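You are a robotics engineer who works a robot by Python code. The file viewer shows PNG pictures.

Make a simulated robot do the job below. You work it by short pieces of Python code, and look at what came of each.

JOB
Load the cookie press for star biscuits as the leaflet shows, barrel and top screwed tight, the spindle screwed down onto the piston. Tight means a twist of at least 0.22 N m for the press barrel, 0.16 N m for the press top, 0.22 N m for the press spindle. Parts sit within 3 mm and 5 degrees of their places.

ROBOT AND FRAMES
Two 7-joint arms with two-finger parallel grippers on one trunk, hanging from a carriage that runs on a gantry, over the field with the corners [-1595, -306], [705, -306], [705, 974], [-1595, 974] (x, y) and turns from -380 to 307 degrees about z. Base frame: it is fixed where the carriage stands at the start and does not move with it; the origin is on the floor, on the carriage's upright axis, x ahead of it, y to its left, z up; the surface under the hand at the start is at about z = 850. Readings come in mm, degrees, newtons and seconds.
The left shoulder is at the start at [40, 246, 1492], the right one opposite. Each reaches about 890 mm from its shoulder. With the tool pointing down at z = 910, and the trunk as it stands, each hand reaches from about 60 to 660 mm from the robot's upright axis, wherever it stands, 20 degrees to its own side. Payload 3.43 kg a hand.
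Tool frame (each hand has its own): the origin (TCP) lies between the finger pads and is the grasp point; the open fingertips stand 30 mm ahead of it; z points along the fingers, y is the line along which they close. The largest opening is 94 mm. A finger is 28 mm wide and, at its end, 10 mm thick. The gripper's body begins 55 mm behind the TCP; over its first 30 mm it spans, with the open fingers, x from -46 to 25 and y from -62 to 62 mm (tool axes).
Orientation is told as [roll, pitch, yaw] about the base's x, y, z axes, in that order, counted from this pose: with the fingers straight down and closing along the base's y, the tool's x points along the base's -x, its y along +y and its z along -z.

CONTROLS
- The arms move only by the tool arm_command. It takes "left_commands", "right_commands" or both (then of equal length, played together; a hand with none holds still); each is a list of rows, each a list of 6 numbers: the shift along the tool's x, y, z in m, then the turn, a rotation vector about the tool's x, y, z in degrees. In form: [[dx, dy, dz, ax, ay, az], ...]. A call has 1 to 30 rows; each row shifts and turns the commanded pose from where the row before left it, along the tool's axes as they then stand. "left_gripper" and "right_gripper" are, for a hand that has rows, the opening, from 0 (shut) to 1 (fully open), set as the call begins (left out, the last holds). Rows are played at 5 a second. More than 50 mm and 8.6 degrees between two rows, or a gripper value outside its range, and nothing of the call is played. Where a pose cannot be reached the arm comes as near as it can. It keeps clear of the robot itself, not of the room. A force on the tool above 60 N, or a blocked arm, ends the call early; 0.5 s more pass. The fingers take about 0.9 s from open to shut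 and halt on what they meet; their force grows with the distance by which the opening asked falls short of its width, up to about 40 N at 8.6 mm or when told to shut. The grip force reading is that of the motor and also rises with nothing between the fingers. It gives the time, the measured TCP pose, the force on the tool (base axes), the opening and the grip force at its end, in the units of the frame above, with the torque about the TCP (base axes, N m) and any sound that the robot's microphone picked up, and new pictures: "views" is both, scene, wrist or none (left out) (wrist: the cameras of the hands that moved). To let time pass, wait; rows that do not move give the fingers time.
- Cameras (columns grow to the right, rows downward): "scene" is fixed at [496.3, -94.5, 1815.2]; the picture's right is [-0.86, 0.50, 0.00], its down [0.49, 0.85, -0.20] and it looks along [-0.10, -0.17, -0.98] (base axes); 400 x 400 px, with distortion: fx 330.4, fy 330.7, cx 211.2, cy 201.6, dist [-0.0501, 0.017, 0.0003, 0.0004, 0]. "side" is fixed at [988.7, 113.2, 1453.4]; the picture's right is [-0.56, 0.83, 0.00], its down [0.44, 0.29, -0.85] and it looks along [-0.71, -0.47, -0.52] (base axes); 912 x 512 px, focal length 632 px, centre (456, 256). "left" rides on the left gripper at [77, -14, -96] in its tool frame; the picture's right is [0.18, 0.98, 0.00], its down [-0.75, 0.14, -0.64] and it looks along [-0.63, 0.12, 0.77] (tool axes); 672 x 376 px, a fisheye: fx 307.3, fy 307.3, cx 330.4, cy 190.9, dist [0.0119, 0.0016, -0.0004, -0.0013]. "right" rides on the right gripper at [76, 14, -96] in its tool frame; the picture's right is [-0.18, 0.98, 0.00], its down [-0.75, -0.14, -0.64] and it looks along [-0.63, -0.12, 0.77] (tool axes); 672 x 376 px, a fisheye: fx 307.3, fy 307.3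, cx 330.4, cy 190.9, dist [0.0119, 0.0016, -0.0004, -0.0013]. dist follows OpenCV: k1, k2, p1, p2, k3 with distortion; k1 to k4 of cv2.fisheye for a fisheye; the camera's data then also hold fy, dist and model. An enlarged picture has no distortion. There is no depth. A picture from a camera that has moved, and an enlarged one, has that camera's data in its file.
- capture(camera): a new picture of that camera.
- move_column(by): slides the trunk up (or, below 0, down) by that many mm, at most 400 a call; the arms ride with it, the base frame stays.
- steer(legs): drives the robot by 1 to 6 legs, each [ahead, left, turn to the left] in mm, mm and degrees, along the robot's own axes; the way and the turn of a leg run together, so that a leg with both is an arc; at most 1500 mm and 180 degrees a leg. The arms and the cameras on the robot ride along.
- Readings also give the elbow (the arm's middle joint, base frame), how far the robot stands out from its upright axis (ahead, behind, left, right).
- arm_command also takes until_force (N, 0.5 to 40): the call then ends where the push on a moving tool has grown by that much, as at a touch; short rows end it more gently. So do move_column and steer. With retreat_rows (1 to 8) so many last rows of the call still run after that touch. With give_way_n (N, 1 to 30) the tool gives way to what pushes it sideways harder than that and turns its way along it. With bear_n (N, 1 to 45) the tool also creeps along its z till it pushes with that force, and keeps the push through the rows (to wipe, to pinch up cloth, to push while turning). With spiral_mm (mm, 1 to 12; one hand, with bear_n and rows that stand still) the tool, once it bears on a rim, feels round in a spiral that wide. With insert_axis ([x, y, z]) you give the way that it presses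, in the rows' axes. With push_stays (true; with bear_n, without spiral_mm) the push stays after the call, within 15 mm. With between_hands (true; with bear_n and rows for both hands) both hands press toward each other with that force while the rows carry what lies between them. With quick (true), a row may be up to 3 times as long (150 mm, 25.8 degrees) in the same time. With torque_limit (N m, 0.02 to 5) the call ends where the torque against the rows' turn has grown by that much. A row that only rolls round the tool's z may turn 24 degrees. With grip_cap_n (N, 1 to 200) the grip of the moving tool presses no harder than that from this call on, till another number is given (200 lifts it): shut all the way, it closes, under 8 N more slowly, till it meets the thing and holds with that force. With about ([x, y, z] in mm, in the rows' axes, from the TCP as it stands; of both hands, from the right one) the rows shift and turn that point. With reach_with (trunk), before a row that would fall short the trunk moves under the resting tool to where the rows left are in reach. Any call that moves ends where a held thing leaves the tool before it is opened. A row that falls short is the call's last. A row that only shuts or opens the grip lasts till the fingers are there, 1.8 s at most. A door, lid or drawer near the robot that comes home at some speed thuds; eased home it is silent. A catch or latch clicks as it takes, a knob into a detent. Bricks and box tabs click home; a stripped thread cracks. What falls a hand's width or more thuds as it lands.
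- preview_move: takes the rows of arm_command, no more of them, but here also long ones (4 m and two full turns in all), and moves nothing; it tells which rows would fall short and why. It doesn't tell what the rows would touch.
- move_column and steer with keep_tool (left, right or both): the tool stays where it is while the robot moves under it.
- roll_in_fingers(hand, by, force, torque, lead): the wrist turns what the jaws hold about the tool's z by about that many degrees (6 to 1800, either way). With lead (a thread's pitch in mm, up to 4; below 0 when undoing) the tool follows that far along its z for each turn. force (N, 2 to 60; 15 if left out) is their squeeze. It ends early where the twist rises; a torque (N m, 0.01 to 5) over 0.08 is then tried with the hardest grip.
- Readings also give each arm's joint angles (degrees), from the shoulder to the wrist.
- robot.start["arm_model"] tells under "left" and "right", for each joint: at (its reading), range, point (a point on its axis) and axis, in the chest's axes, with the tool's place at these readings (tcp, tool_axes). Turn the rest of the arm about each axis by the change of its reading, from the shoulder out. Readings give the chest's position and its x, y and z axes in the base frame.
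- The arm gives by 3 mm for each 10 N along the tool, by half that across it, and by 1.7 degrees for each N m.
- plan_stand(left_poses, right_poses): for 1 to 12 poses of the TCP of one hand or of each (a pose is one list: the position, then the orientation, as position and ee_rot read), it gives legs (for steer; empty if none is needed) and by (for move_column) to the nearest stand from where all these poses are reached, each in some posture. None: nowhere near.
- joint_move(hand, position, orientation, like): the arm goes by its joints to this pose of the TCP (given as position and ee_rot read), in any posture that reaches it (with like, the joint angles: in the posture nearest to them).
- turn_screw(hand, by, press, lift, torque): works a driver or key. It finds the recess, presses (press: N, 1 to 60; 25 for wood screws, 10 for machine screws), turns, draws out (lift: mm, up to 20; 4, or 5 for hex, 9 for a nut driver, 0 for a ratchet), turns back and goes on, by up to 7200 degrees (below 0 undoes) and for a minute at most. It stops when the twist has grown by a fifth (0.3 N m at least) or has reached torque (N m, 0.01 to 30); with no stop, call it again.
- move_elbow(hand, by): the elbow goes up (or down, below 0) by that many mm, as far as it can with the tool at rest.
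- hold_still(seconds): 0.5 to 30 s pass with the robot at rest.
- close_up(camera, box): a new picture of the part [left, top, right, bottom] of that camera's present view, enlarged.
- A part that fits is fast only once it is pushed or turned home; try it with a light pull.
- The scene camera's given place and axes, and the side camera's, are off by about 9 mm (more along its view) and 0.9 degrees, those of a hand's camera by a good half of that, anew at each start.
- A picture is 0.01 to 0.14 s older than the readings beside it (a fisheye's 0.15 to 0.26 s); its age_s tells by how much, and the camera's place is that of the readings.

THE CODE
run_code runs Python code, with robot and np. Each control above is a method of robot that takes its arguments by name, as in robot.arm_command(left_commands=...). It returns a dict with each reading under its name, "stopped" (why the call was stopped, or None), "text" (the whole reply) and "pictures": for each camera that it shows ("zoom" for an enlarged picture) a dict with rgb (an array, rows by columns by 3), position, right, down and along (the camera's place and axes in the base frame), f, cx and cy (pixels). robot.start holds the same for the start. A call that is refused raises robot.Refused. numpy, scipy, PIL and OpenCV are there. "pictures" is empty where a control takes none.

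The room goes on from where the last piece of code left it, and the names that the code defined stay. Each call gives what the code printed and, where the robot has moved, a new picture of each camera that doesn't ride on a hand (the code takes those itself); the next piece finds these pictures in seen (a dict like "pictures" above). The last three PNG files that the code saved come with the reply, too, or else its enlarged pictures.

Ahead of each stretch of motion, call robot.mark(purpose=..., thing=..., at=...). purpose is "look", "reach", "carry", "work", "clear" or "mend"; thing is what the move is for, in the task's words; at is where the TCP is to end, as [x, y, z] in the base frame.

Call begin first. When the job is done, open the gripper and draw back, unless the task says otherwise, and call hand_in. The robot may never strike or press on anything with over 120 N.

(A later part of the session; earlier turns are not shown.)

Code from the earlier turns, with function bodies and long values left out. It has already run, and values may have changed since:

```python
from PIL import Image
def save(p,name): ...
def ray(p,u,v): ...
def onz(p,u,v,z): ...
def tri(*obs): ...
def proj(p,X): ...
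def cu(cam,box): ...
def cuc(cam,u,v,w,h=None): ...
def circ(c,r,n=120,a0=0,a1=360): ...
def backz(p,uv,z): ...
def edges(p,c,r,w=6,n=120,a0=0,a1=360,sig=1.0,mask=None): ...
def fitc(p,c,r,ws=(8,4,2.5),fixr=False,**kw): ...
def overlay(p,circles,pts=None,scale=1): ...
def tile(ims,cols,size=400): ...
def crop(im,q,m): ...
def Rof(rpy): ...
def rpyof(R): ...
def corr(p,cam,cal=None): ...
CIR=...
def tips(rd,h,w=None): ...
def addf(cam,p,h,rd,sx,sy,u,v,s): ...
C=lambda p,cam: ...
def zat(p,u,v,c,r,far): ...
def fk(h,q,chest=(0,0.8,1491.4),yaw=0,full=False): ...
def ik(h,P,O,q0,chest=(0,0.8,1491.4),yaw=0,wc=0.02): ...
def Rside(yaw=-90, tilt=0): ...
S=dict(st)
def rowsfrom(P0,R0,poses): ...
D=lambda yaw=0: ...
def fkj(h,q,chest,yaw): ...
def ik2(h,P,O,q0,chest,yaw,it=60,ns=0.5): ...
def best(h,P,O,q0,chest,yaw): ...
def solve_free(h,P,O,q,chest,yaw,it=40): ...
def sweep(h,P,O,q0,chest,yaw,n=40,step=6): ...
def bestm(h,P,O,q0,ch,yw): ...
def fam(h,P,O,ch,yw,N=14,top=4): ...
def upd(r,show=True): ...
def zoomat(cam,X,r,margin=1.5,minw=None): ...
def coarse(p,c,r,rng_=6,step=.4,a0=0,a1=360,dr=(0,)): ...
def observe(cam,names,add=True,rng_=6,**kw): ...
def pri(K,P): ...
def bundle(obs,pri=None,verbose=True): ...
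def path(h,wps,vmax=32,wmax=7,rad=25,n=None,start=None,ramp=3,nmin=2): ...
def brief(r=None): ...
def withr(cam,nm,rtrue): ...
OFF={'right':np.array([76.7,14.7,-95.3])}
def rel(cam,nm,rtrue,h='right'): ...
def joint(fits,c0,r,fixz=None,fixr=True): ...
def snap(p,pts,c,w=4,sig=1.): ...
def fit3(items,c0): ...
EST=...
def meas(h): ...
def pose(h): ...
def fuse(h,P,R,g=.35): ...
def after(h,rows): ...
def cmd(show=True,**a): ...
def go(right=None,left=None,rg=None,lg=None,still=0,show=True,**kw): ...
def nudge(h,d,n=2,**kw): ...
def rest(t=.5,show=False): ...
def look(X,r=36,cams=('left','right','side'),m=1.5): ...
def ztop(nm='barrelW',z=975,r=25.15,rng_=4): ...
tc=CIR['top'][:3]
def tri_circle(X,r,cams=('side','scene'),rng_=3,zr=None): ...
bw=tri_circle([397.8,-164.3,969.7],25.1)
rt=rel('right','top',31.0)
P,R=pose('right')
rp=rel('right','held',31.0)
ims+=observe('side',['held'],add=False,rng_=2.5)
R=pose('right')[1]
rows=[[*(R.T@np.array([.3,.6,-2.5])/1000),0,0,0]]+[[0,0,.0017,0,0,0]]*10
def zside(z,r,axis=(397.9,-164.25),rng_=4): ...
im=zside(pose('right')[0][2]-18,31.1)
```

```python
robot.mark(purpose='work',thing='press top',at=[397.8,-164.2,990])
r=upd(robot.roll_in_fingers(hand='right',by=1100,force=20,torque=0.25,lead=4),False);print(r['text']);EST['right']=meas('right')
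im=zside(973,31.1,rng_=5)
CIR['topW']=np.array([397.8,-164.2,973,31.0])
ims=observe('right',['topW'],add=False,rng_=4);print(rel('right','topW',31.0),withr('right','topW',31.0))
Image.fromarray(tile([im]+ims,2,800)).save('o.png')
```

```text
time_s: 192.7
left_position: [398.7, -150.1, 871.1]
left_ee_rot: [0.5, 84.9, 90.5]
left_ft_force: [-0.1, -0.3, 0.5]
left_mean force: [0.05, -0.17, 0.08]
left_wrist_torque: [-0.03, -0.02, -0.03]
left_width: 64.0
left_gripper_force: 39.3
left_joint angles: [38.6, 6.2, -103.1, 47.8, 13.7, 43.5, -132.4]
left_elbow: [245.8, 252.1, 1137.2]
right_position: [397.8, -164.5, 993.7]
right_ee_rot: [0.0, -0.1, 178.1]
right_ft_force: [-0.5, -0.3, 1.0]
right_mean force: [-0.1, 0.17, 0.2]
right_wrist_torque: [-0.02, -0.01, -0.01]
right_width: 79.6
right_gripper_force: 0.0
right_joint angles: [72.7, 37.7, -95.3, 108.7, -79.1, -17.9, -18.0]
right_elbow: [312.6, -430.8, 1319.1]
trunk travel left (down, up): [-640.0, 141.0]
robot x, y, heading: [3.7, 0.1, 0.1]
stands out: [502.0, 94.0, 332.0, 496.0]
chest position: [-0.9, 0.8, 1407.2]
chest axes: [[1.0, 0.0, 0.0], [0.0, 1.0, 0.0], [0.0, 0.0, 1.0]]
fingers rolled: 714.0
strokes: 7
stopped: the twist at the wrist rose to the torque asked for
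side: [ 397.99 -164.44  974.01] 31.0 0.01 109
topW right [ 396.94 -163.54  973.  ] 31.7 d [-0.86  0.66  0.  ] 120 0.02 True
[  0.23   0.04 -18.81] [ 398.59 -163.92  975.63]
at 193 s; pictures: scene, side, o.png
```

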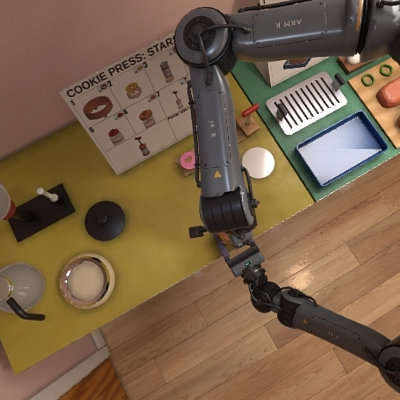

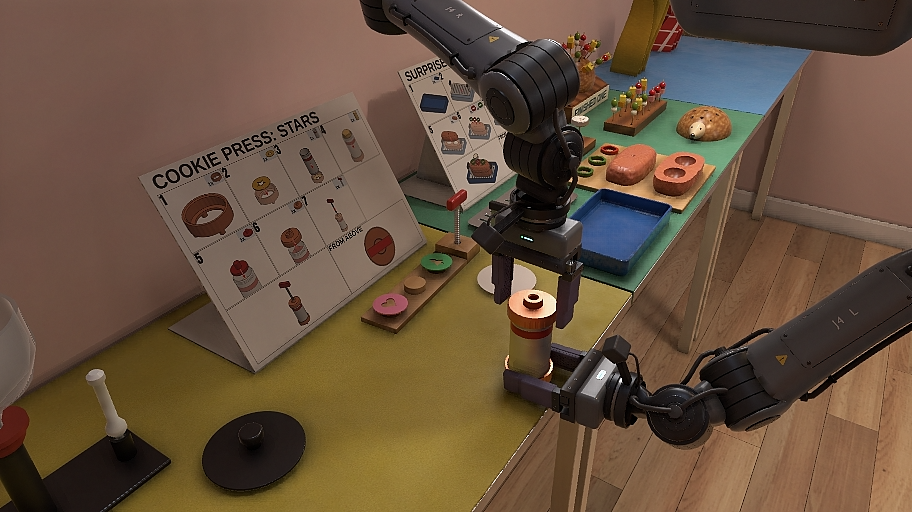

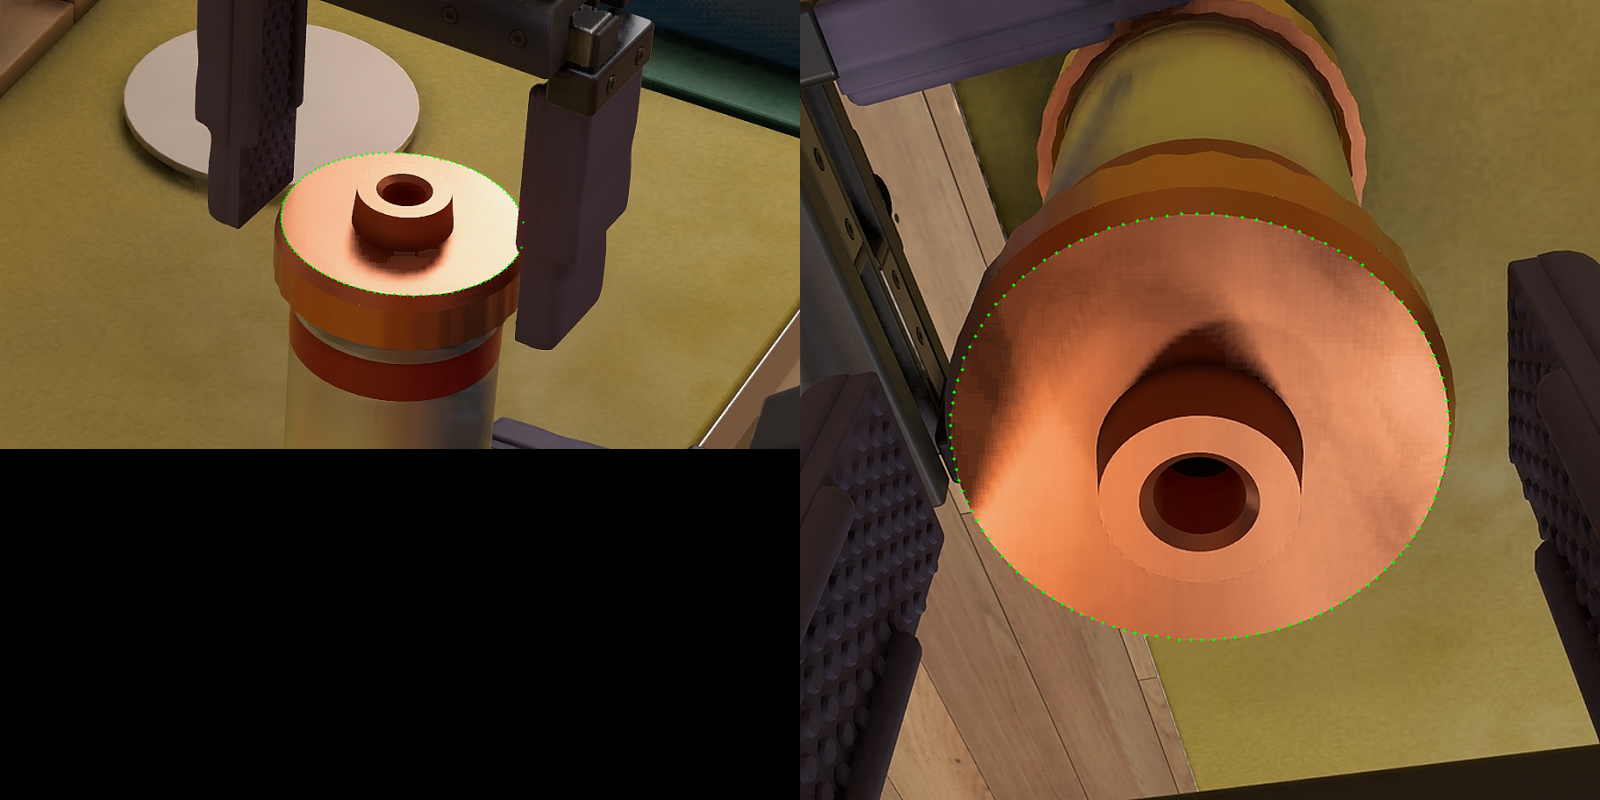

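```python
X=[180,-426,950]
pS=corr(zoomat('side',X,36,1.3),'side');pC=corr(zoomat('scene',X,36,1.3),'scene');pL=corr(zoomat('left',X,40,1.5),'left')
def box(c,ang,L,Wd,H):
    u=np.array([np.cos(np.radians(ang)),np.sin(np.radians(ang)),0]);v=np.array([-u[1],u[0],0]);pts=[]
    for t in np.linspace(-1,1,15):
        for a in(1,-1):
            for b in(0,1):
                pts+= [c+u*t*L/2+v*a*Wd/2-[0,0,b*H]]
                if abs(t)in(0,1) or True: pts+=[c+u*a*L/2+v*t*Wd/2-[0,0,b*H]]
    return np.array(pts)
B=box(np.array([179.3,-426,965.5]),4.5,60,14,16)
Image.fromarray(tile([overlay(p,[],proj(p,B),2) for p in(pS,pC,pL)],2,900)).save('o.png')
```

```text
at 193 s; pictures: o.png
```

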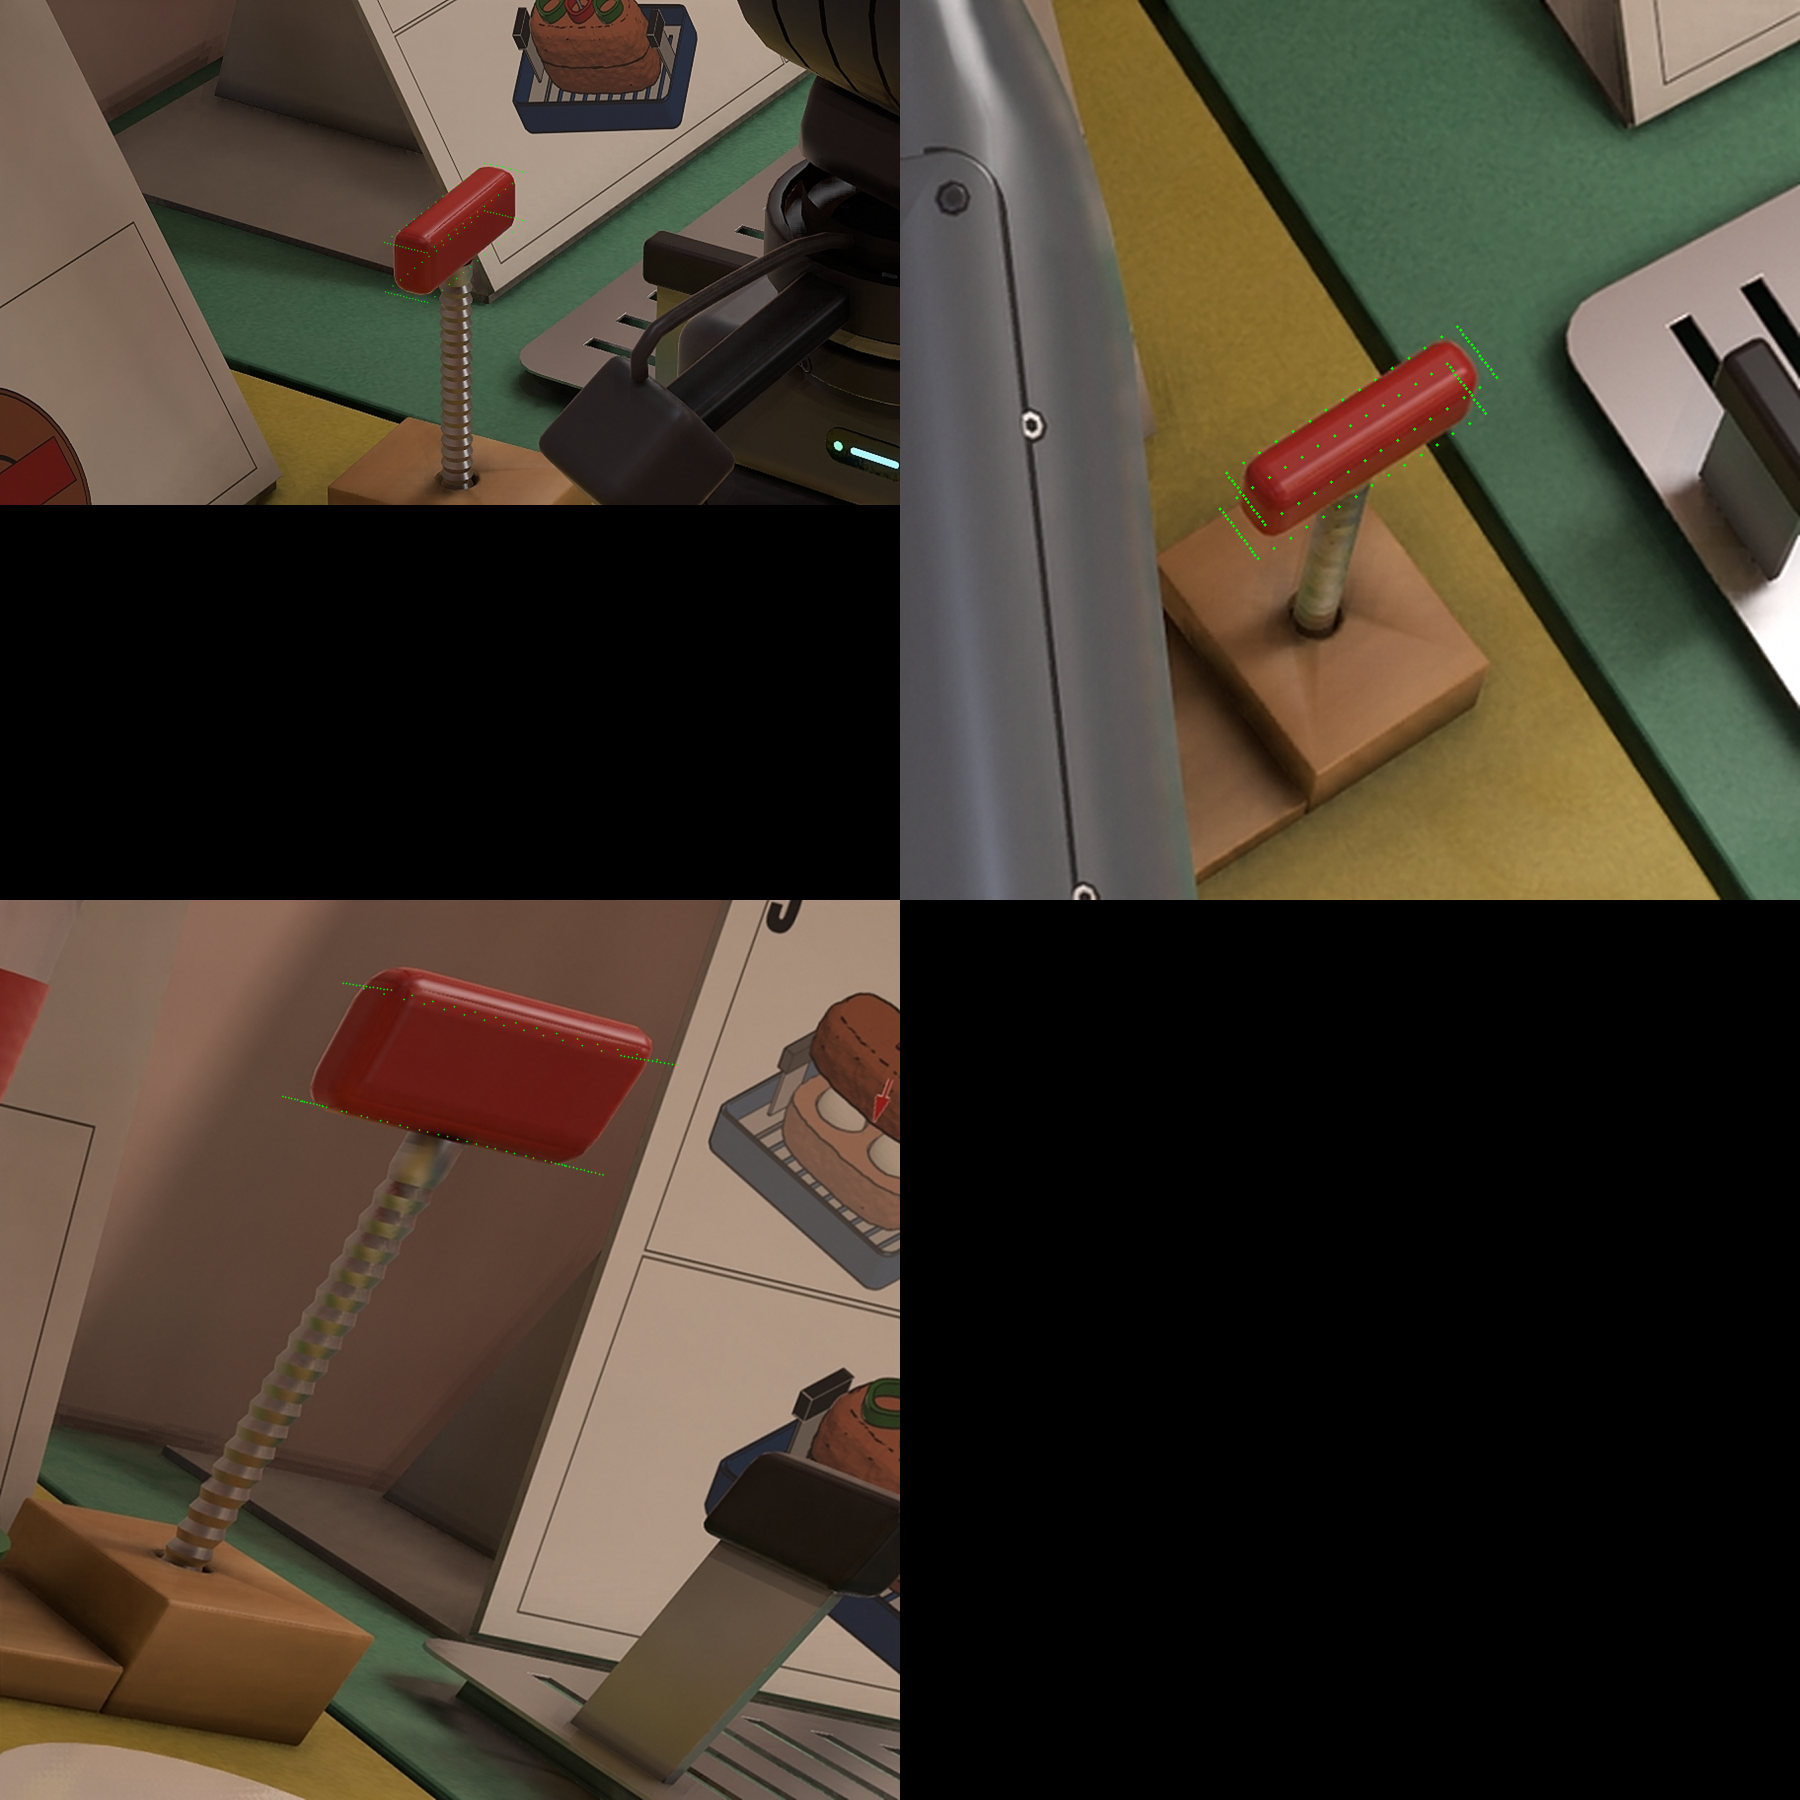

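```python
hc=np.array([179.3,-425.7]);P,R=pose('right')
seq=[([P[0],P[1],1028],R),([*hc,1022],D(184.5)),([*hc,972],D(184.5)),([*hc,1010],D(184.5)),([330,-250,1120],D(200)),([397.8,-164.3,1120],D(220)),([397.8,-164.3,1098],D(220))]
print(robot.preview_move(right_commands=rowsfrom(P,R,seq))['text'])
robot.mark(purpose='reach',thing='press spindle',at=[179.3,-425.7,972])
r=go(right=path('right',seq[:3],vmax=32,rad=16),still=2)
pR=corr(zoomat('right',[*hc,945],36,1.5),'right');pS=corr(zoomat('side',[*hc,930],50,1.3),'side')
P,R=pose('right');print(P)
Pc=np.array(robot.capture(camera='right')['pictures']['right']['position'])-R@OFF['right']
B=box(Pc+[0,0,-4],4.5,56,14,18)
B=np.vstack([B,circ(Pc+[0,0,-101.5],6,24),circ(Pc+[0,0,-60],5,24)])
Image.fromarray(tile([overlay(pR,[],proj(pR,B),1.5),np.array(pS['rgb'])],2,1000)).save('o.png')
```

```text
every row is in reach
 
right [177.5, -425.1, 970.6] [-0.2, 0.1, -176.1] F [0.1, -0.6, 0.5] T [0.01, -0.02, -0.02] w 79.6 g 0.1 q [72.0, 100.8, -117.2, 132.7, -51.6, -25.6, -72.1]
left [398.6, -150.0, 871.1] [0.5, 84.9, 90.5] F [-0.4, 0.0, 0.0] T [0.01, 0.03, 0.04] w 64.0 g 39.4 q [38.9, 6.6, -103.2, 48.8, 13.7, 43.0, -132.3]
t 196.6 chest [0.3, -0.5, 1403.8]
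[ 178.67 -425.49  971.51]
at 197 s; pictures: scene, side, o.png
```

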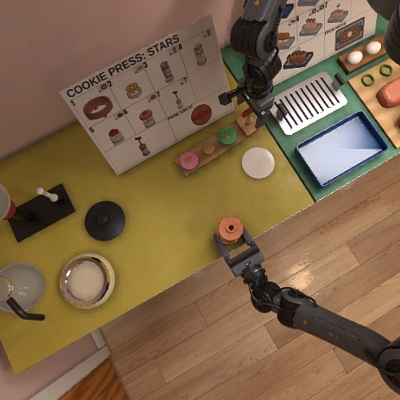

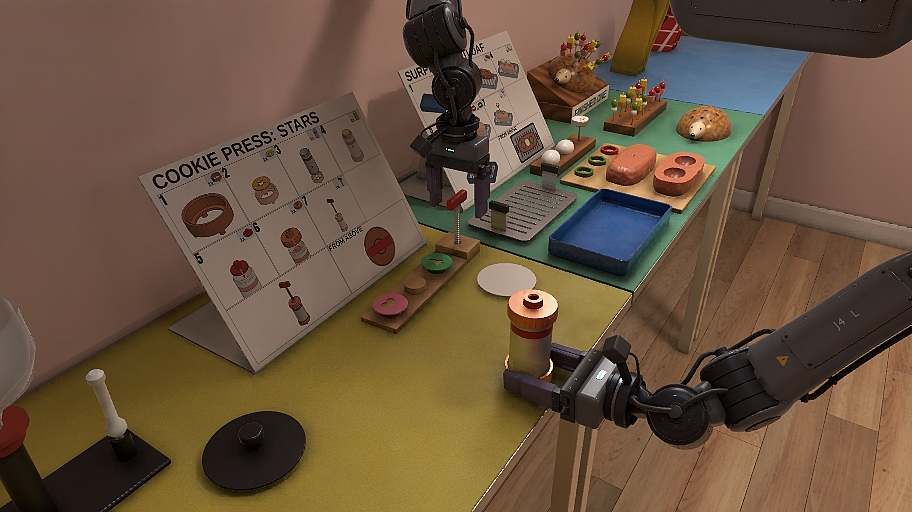

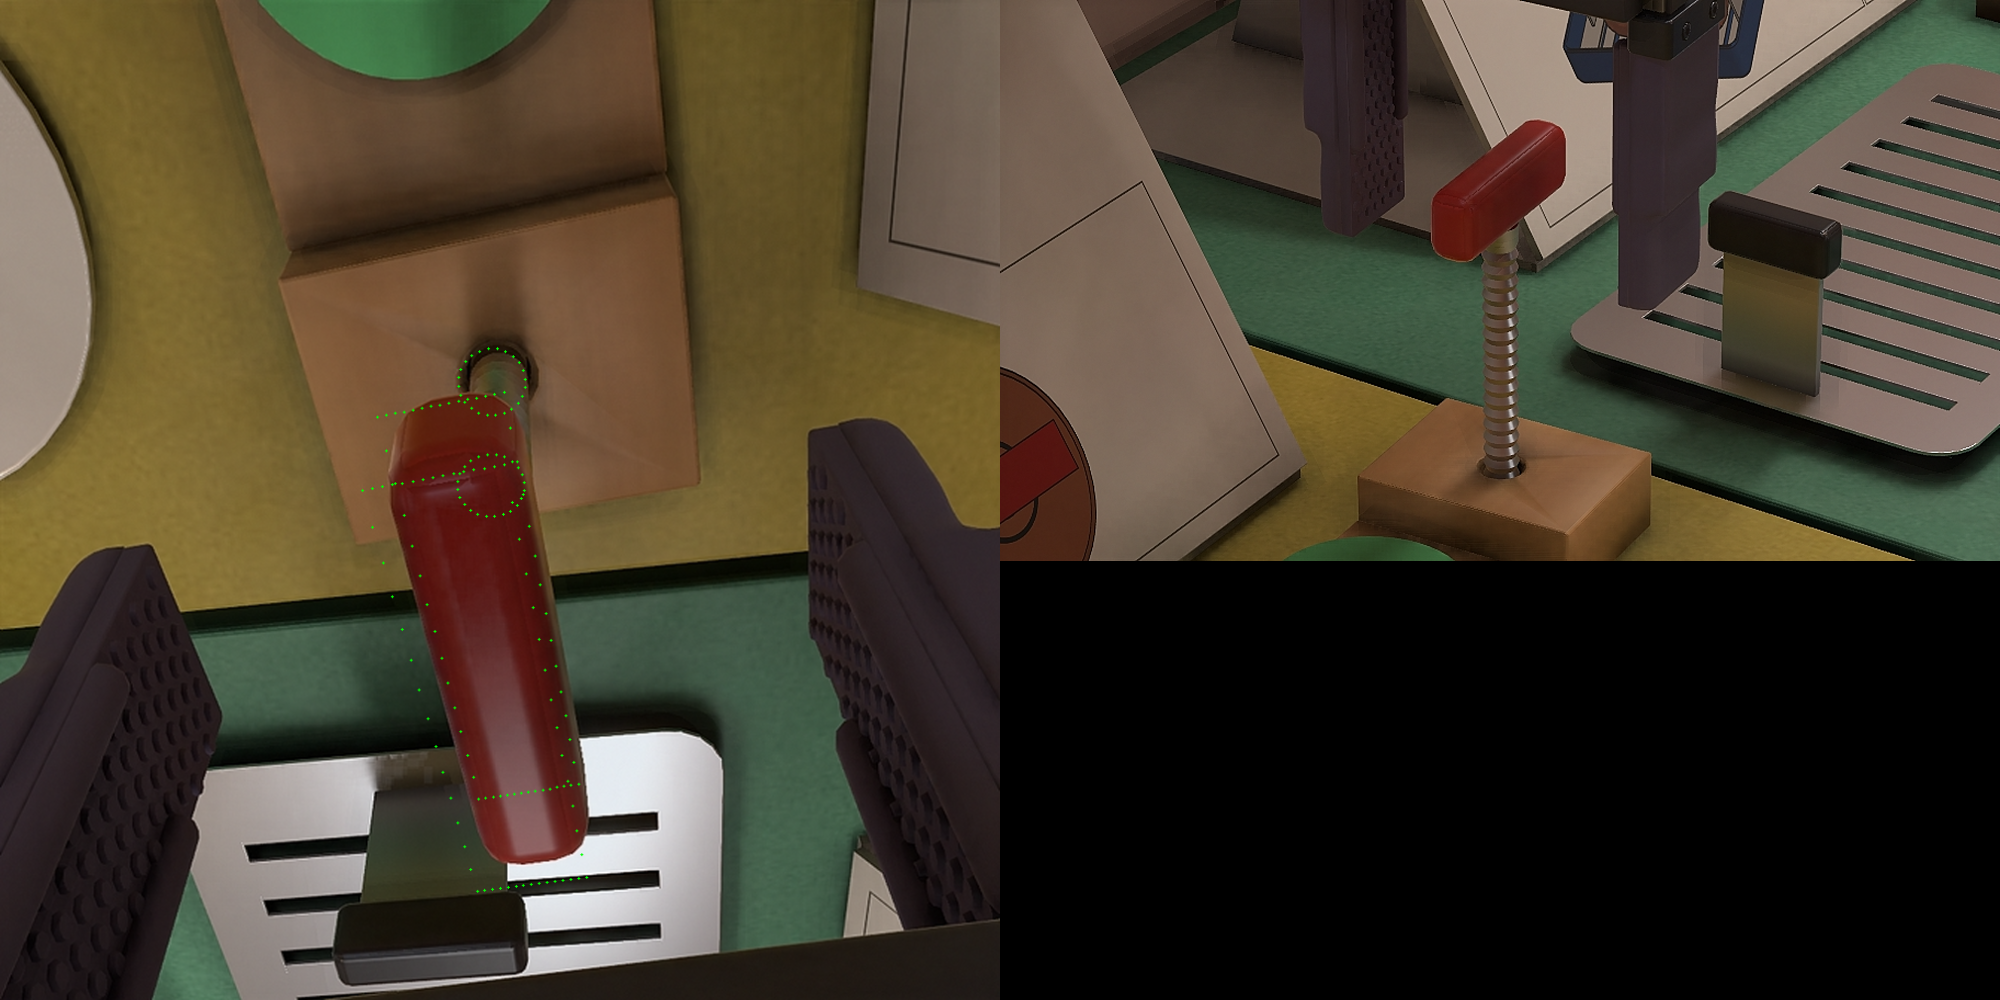

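```python
P,R=pose('right')
r=go(right=[(P+[0.7,-1.1,0.3],D(184.3))],rg=0,still=5,grip_cap_n=200)
P,R=pose('right')
seq=[([P[0],P[1],1008],R),([300,-280,1122],D(250)),([397.8,-164.3,1122],D(290)),([397.8,-164.3,1110],D(290)),([397.8,-164.3,1098],D(290))]+[([397.8,-164.3,1096],D(290-45*k)) for k in range(1,7)]
print(robot.preview_move(right_commands=rowsfrom(P,R,seq))['text'])
ps=look([*hc,925],r=45,cams=('right','side','left'))
```

```text
right [177.3, -425.5, 970.9] [0.2, -0.3, -175.4] F [-0.1, -0.3, 0.1] T [-0.01, -0.03, 0.0] w 17.4 g 40.2 q [72.0, 100.4, -116.8, 132.7, -52.4, -25.8, -71.9]
left [398.6, -150.0, 871.1] [0.5, 84.9, 90.5] F [-0.1, -0.3, 0.0] T [-0.01, 0.0, -0.03] w 64.0 g 39.5 q [38.9, 6.6, -103.2, 48.7, 13.7, 43.0, -132.3]
t 197.9 chest [0.3, -0.5, 1403.8]
every row is in reach
at 198 s; pictures: scene, side, o.png
```

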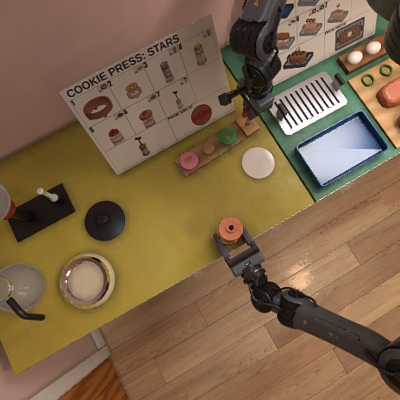

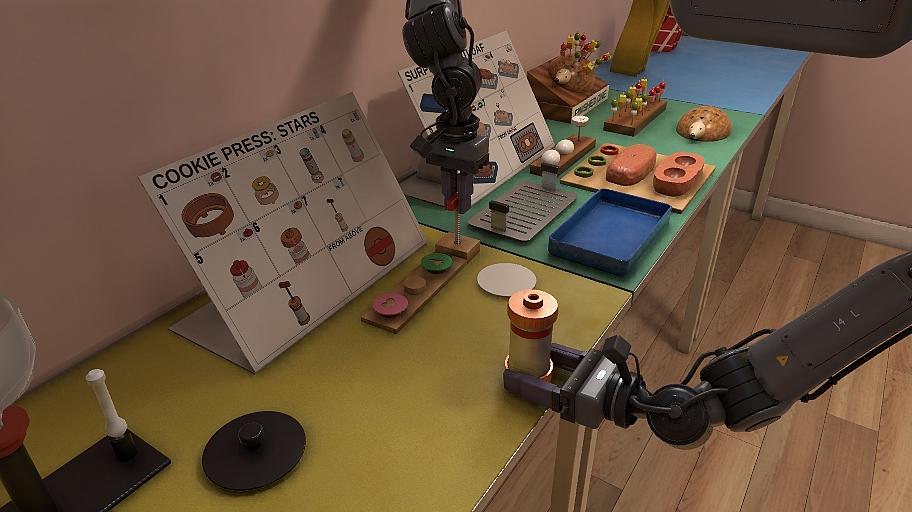

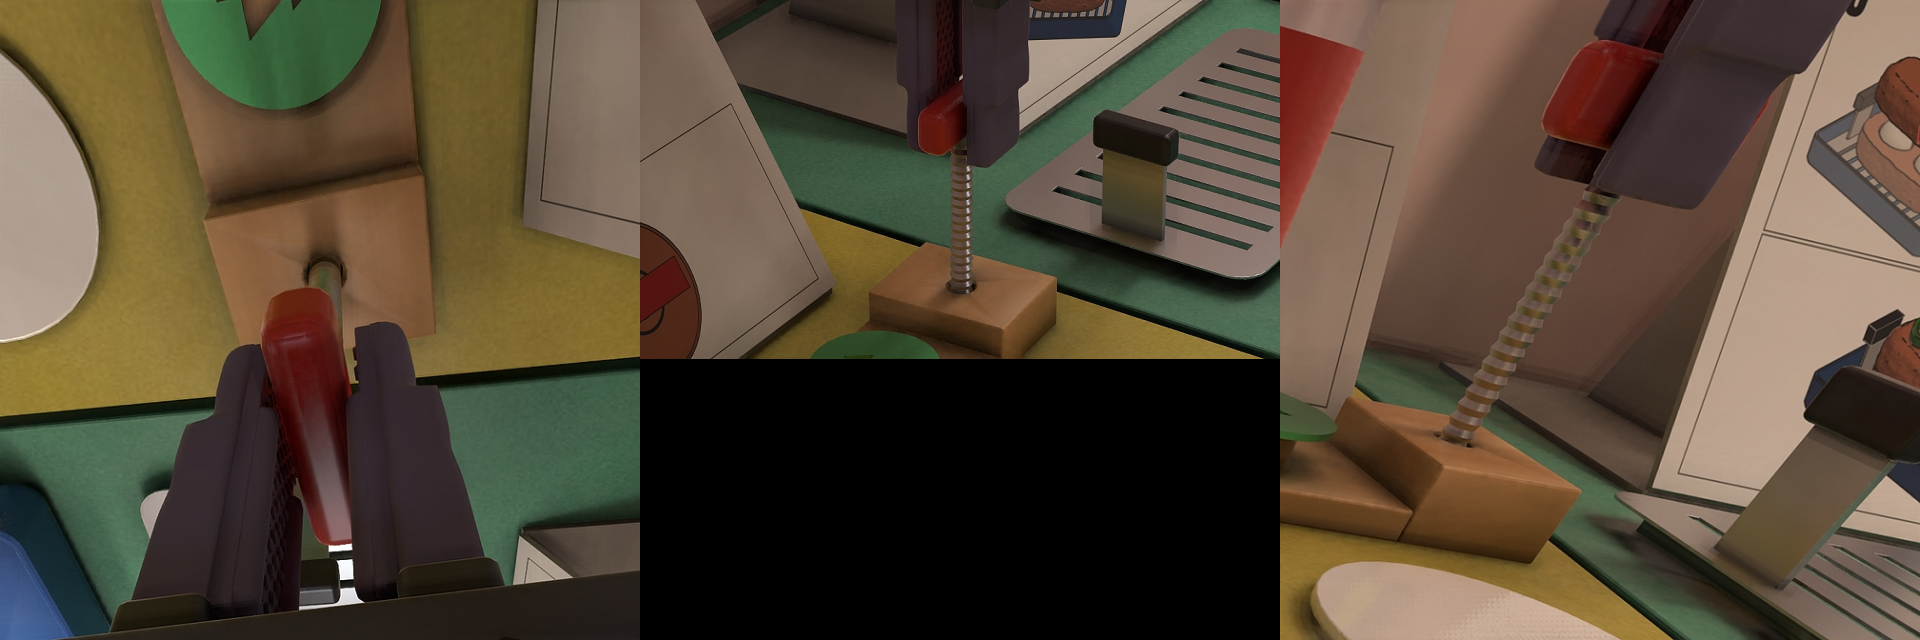

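```python
a=zoomat('right',[hc[0]+8,hc[1],958],18,1.7,minw=40);b=zoomat('side',[*hc,962],18,1.3,minw=60);c=zoomat('left',[*hc,962],18,1.6,minw=40)
def bright(p,g=.6): return (255*(np.array(p['rgb'])/255.)**g).astype(np.uint8)
Image.fromarray(tile([bright(a),bright(b),bright(c)],2,900)).save('o.png')
```

```text
Traceback (most recent call last):
  File "code67", line 4, in <module>
    Image.fromarray(tile([bright(a),bright(b),bright(c)],2,900)).save('o.png')
                                              ~~~~~~^^^
  File "code67", line 3, in bright
    def bright(p,g=.6): return (255*(np.array(p['rgb'])/255.)**g).astype(np.uint8)
                                              ~^^^^^^^
TypeError: 'NoneType' object is not subscriptable
at 198 s; pictures: 338_zoom.png, 340_zoom.png
```

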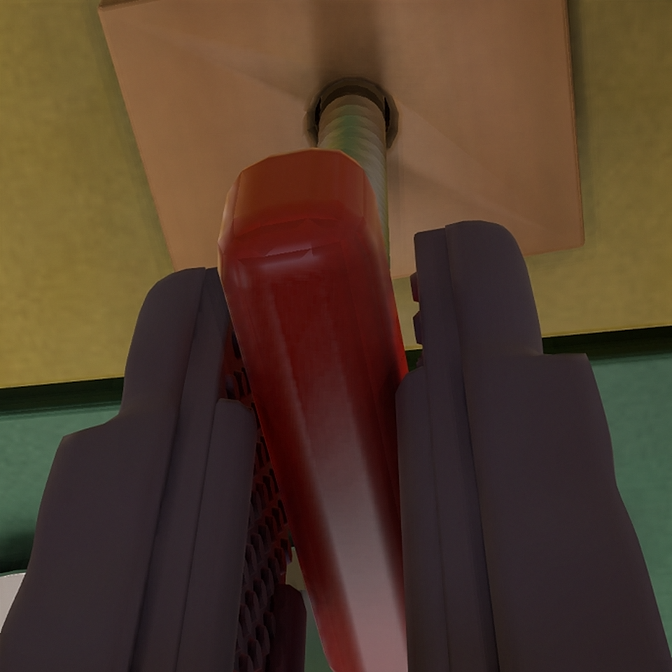

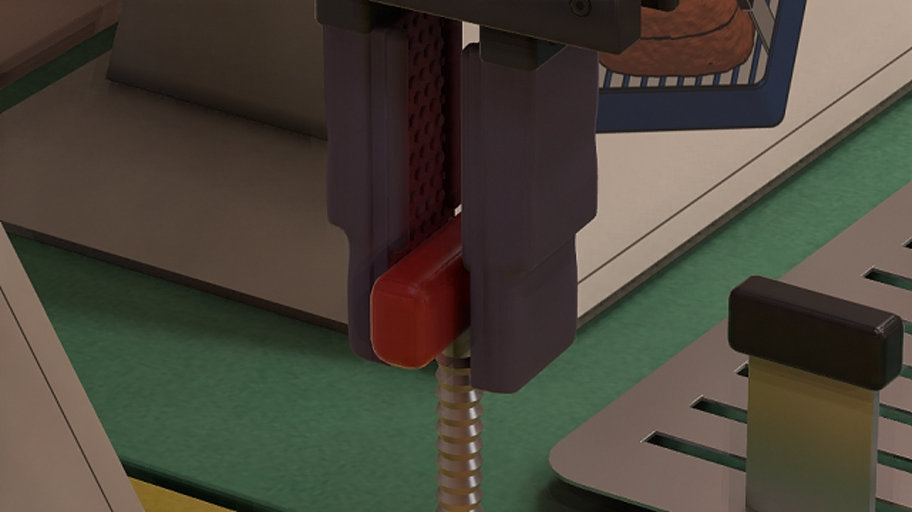

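```python
robot.mark(purpose='carry',thing='press spindle',at=[397.8,-164.3,1102])
P,R=pose('right')
pp=path('right',[([P[0],P[1],1016],R),([300,-280,1124],D(245)),([397.6,-164.3,1126],D(290)),([397.6,-164.3,1112],D(290))],vmax=30,wmax=8,rad=14,ramp=4)
print(len(pp))
r=go(right=pp,still=2)
P,R=pose('right');print(P)
pR=corr(zoomat('right',[397.8,-164.3,988],14,2,minw=50),'right');pS=corr(zoomat('side',[397.8,-164.3,1030],50,1.3),'side');pS2=corr(zoomat('side',[397.8,-164.3,990],20,1.3),'side')
Image.fromarray(tile([np.array(p['rgb']) for p in(pR,pS,pS2)],2,912)).save('o.png')
```

```text
20
 
right [253.7, -338.8, 1081.5] [-0.1, -0.1, -139.8] F [0.6, -0.3, 0.0] T [0.02, 0.02, 0.02] w 17.4 g 39.8 q [65.0, 83.2, -79.7, 143.7, -83.7, -13.3, -70.7]
left [398.8, -149.7, 871.1] [0.5, 84.9, 90.5] F [-0.2, 0.5, 0.0] T [-0.01, -0.02, 0.0] w 64.0 g 39.8 q [38.5, 5.8, -103.1, 46.9, 13.8, 44.0, -132.3]
t 201.3 chest [-1.2, 0.8, 1408.2]
[ 253.7 -338.8 1081.5]
Traceback (most recent call last):
  File "code68", line 8, in <module>
    pR=corr(zoomat('right',[397.8,-164.3,988],14,2,minw=50),'right');pS=corr(zoomat('side',[397.8,-164.3,1030],50,1.3),'side');pS2=corr(zoomat('side',[397.8,-164.3,990],20,1.3),'side')
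  File "code11", line 8, in corr
    R=np.stack([p['right'],p['down'],p['along']],1).astype(float)
                ~^^^^^^^^^
TypeError: 'NoneType' object is not subscriptable
at 201 s; pictures: scene, side
```

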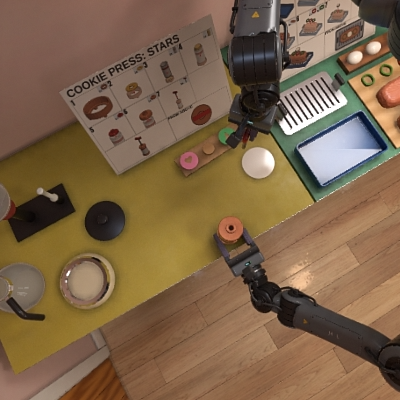

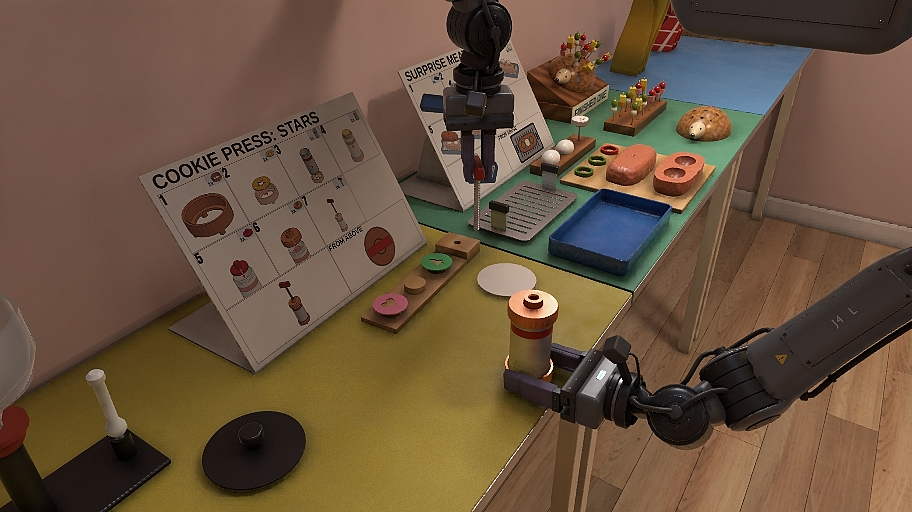

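```python
print(r['text'])
P,R=pose('right')
for wps in ([([397.6,-280,1100],D(255)),([397.6,-164.3,1122],D(290)),([397.6,-164.3,1112],D(290))],
            [([420,-300,1090],D(240)),([405,-215,1120],D(270)),([397.6,-164.3,1120],D(280)),([397.6,-164.3,1112],D(280))]):
    pp=path('right',wps,vmax=28,wmax=8,rad=30,ramp=3)
    print(len(pp),robot.preview_move(right_commands=rowsfrom(P,R,pp))['text'])
pS=corr(zoomat('side',P-[0,0,70],55,1.3),'side')
Image.fromarray(overlay(pS,[(P-[0,0,dz],5) for dz in(40,80,110,120)],None,1.5)).save('o.png')
```

```text
time_s: 201.3
left_position: [398.8, -149.7, 871.1]
left_ee_rot: [0.5, 84.9, 90.5]
left_ft_force: [-0.2, 0.5, 0.0]
left_wrist_torque: [-0.01, -0.02, 0.0]
left_width: 64.0
left_gripper_force: 39.8
left_joint angles: [38.5, 5.8, -103.1, 46.9, 13.8, 44.0, -132.3]
left_elbow: [246.1, 248.3, 1138.9]
right_position: [253.7, -338.8, 1081.5]
right_ee_rot: [-0.1, -0.1, -139.8]
right_ft_force: [0.6, -0.3, 0.0]
right_wrist_torque: [0.02, 0.02, 0.02]
right_width: 17.4
right_gripper_force: 39.8
right_joint angles: [65.0, 83.2, -79.7, 143.7, -83.7, -13.3, -70.7]
right_elbow: [106.7, -577.5, 1384.8]
right hand out of reach, approached as far as the arm can: row 9 (row 9: joint 4, 5 at its end (1 is at the shoulder); short by 18.0 mm and 5.0 degrees)
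right joints allow a turn about the tool's z of: [240.0, -100.0]
trunk travel left (down, up): [-640.0, 141.0]
robot x, y, heading: [3.7, 0.1, 0.1]
stands out: [453.0, 94.0, 329.0, 648.0]
chest position: [-1.2, 0.8, 1408.2]
chest axes: [[1.0, 0.0, 0.0], [0.0, 1.0, 0.0001], [0.0, -0.0001, 1.0]]
14 every row is in reach
15 every row is in reach
at 201 s; pictures: scene, side, o.png
```

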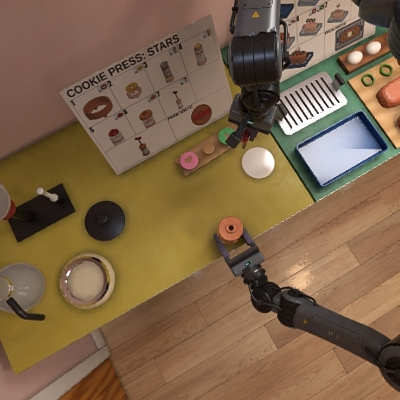

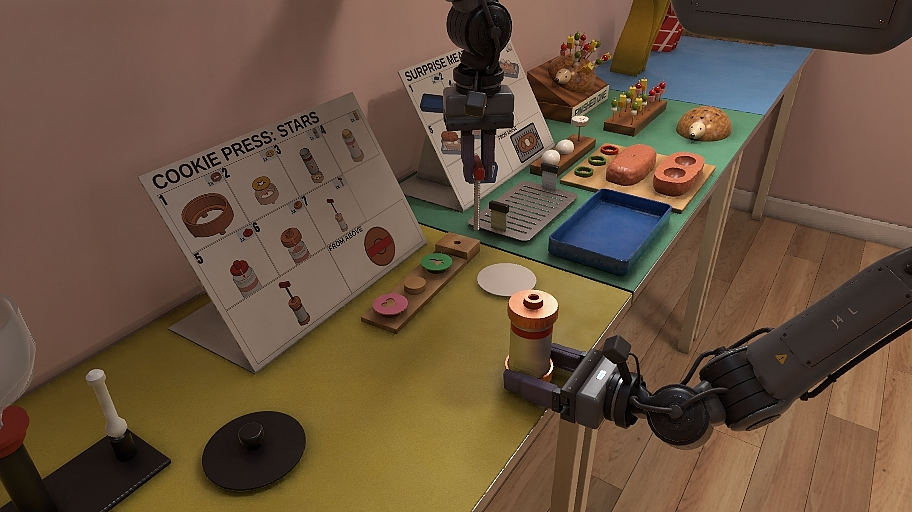

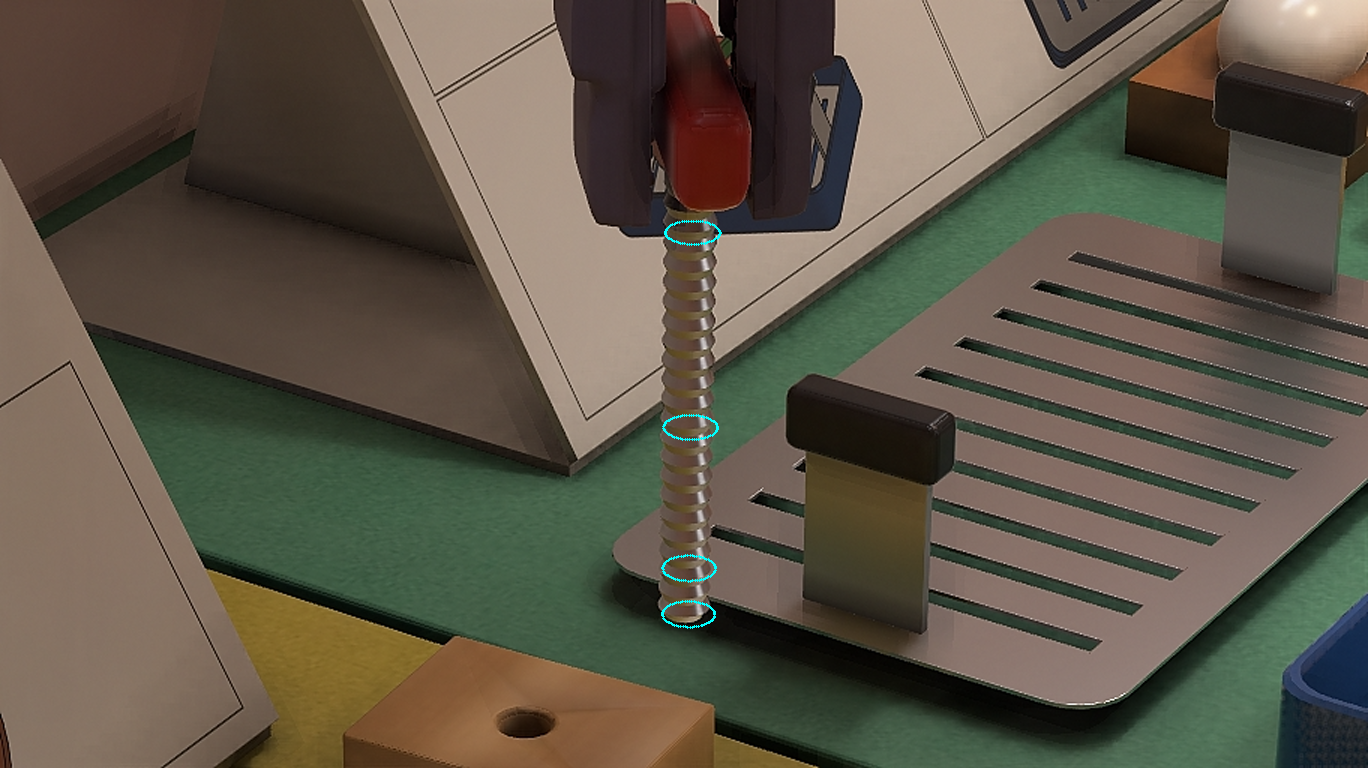

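```python
P,R=pose('right')
pp=path('right',[([397.6,-285,1104],D(255)),([397.6,-164.3,1122],D(290)),([397.6,-164.3,1111],D(290))],vmax=28,wmax=8,rad=30,ramp=3)
chk=pp+[([397.8,-164.3,1098],D(290))]+[([397.8,-164.3,1096],D(290-45*k)) for k in range(1,7)]
t=robot.preview_move(right_commands=rowsfrom(P,R,chk))['text'];print(t)
if 'every row' in t:
    robot.mark(purpose='carry',thing='press spindle',at=[397.8,-164.3,1101])
    r=go(right=pp,still=2);print([l for l in r['text'].split('\n') if 'reach' in l or 'allow' in l])
    P,R=pose('right');print(P)
    pR=corr(zoomat('right',[397.8,-164.3,988],14,2,minw=50),'right');pS=corr(zoomat('side',[397.8,-164.3,1030],50,1.3),'side');pS2=corr(zoomat('side',[397.8,-164.3,990],20,1.3),'side')
    Image.fromarray(tile([np.array(p['rgb']) for p in(pR,pS,pS2)],2,912)).save('o.png')
```

```text
every row is in reach
 
right [395.1, -164.7, 1110.5] [-0.2, 0.1, -70.1] F [0.2, 0.2, -1.2] T [-0.03, 0.0, -0.03] w 17.4 g 40.3 q [104.1, 36.5, -113.8, 120.8, -71.1, 2.2, -117.6]
left [398.7, -150.0, 871.1] [0.5, 84.9, 90.5] F [-0.1, -0.5, 0.0] T [0.01, 0.02, 0.02] w 64.0 g 39.7 q [38.4, 5.7, -103.2, 46.7, 14.1, 44.1, -132.1]
t 204.6 chest [-1.2, 0.8, 1408.6]
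["right joints allow a turn about the tool's z of: [290.0, -60.0]"]
[ 396.73 -164.44 1110.83]
at 205 s; pictures: scene, side, o.png
```

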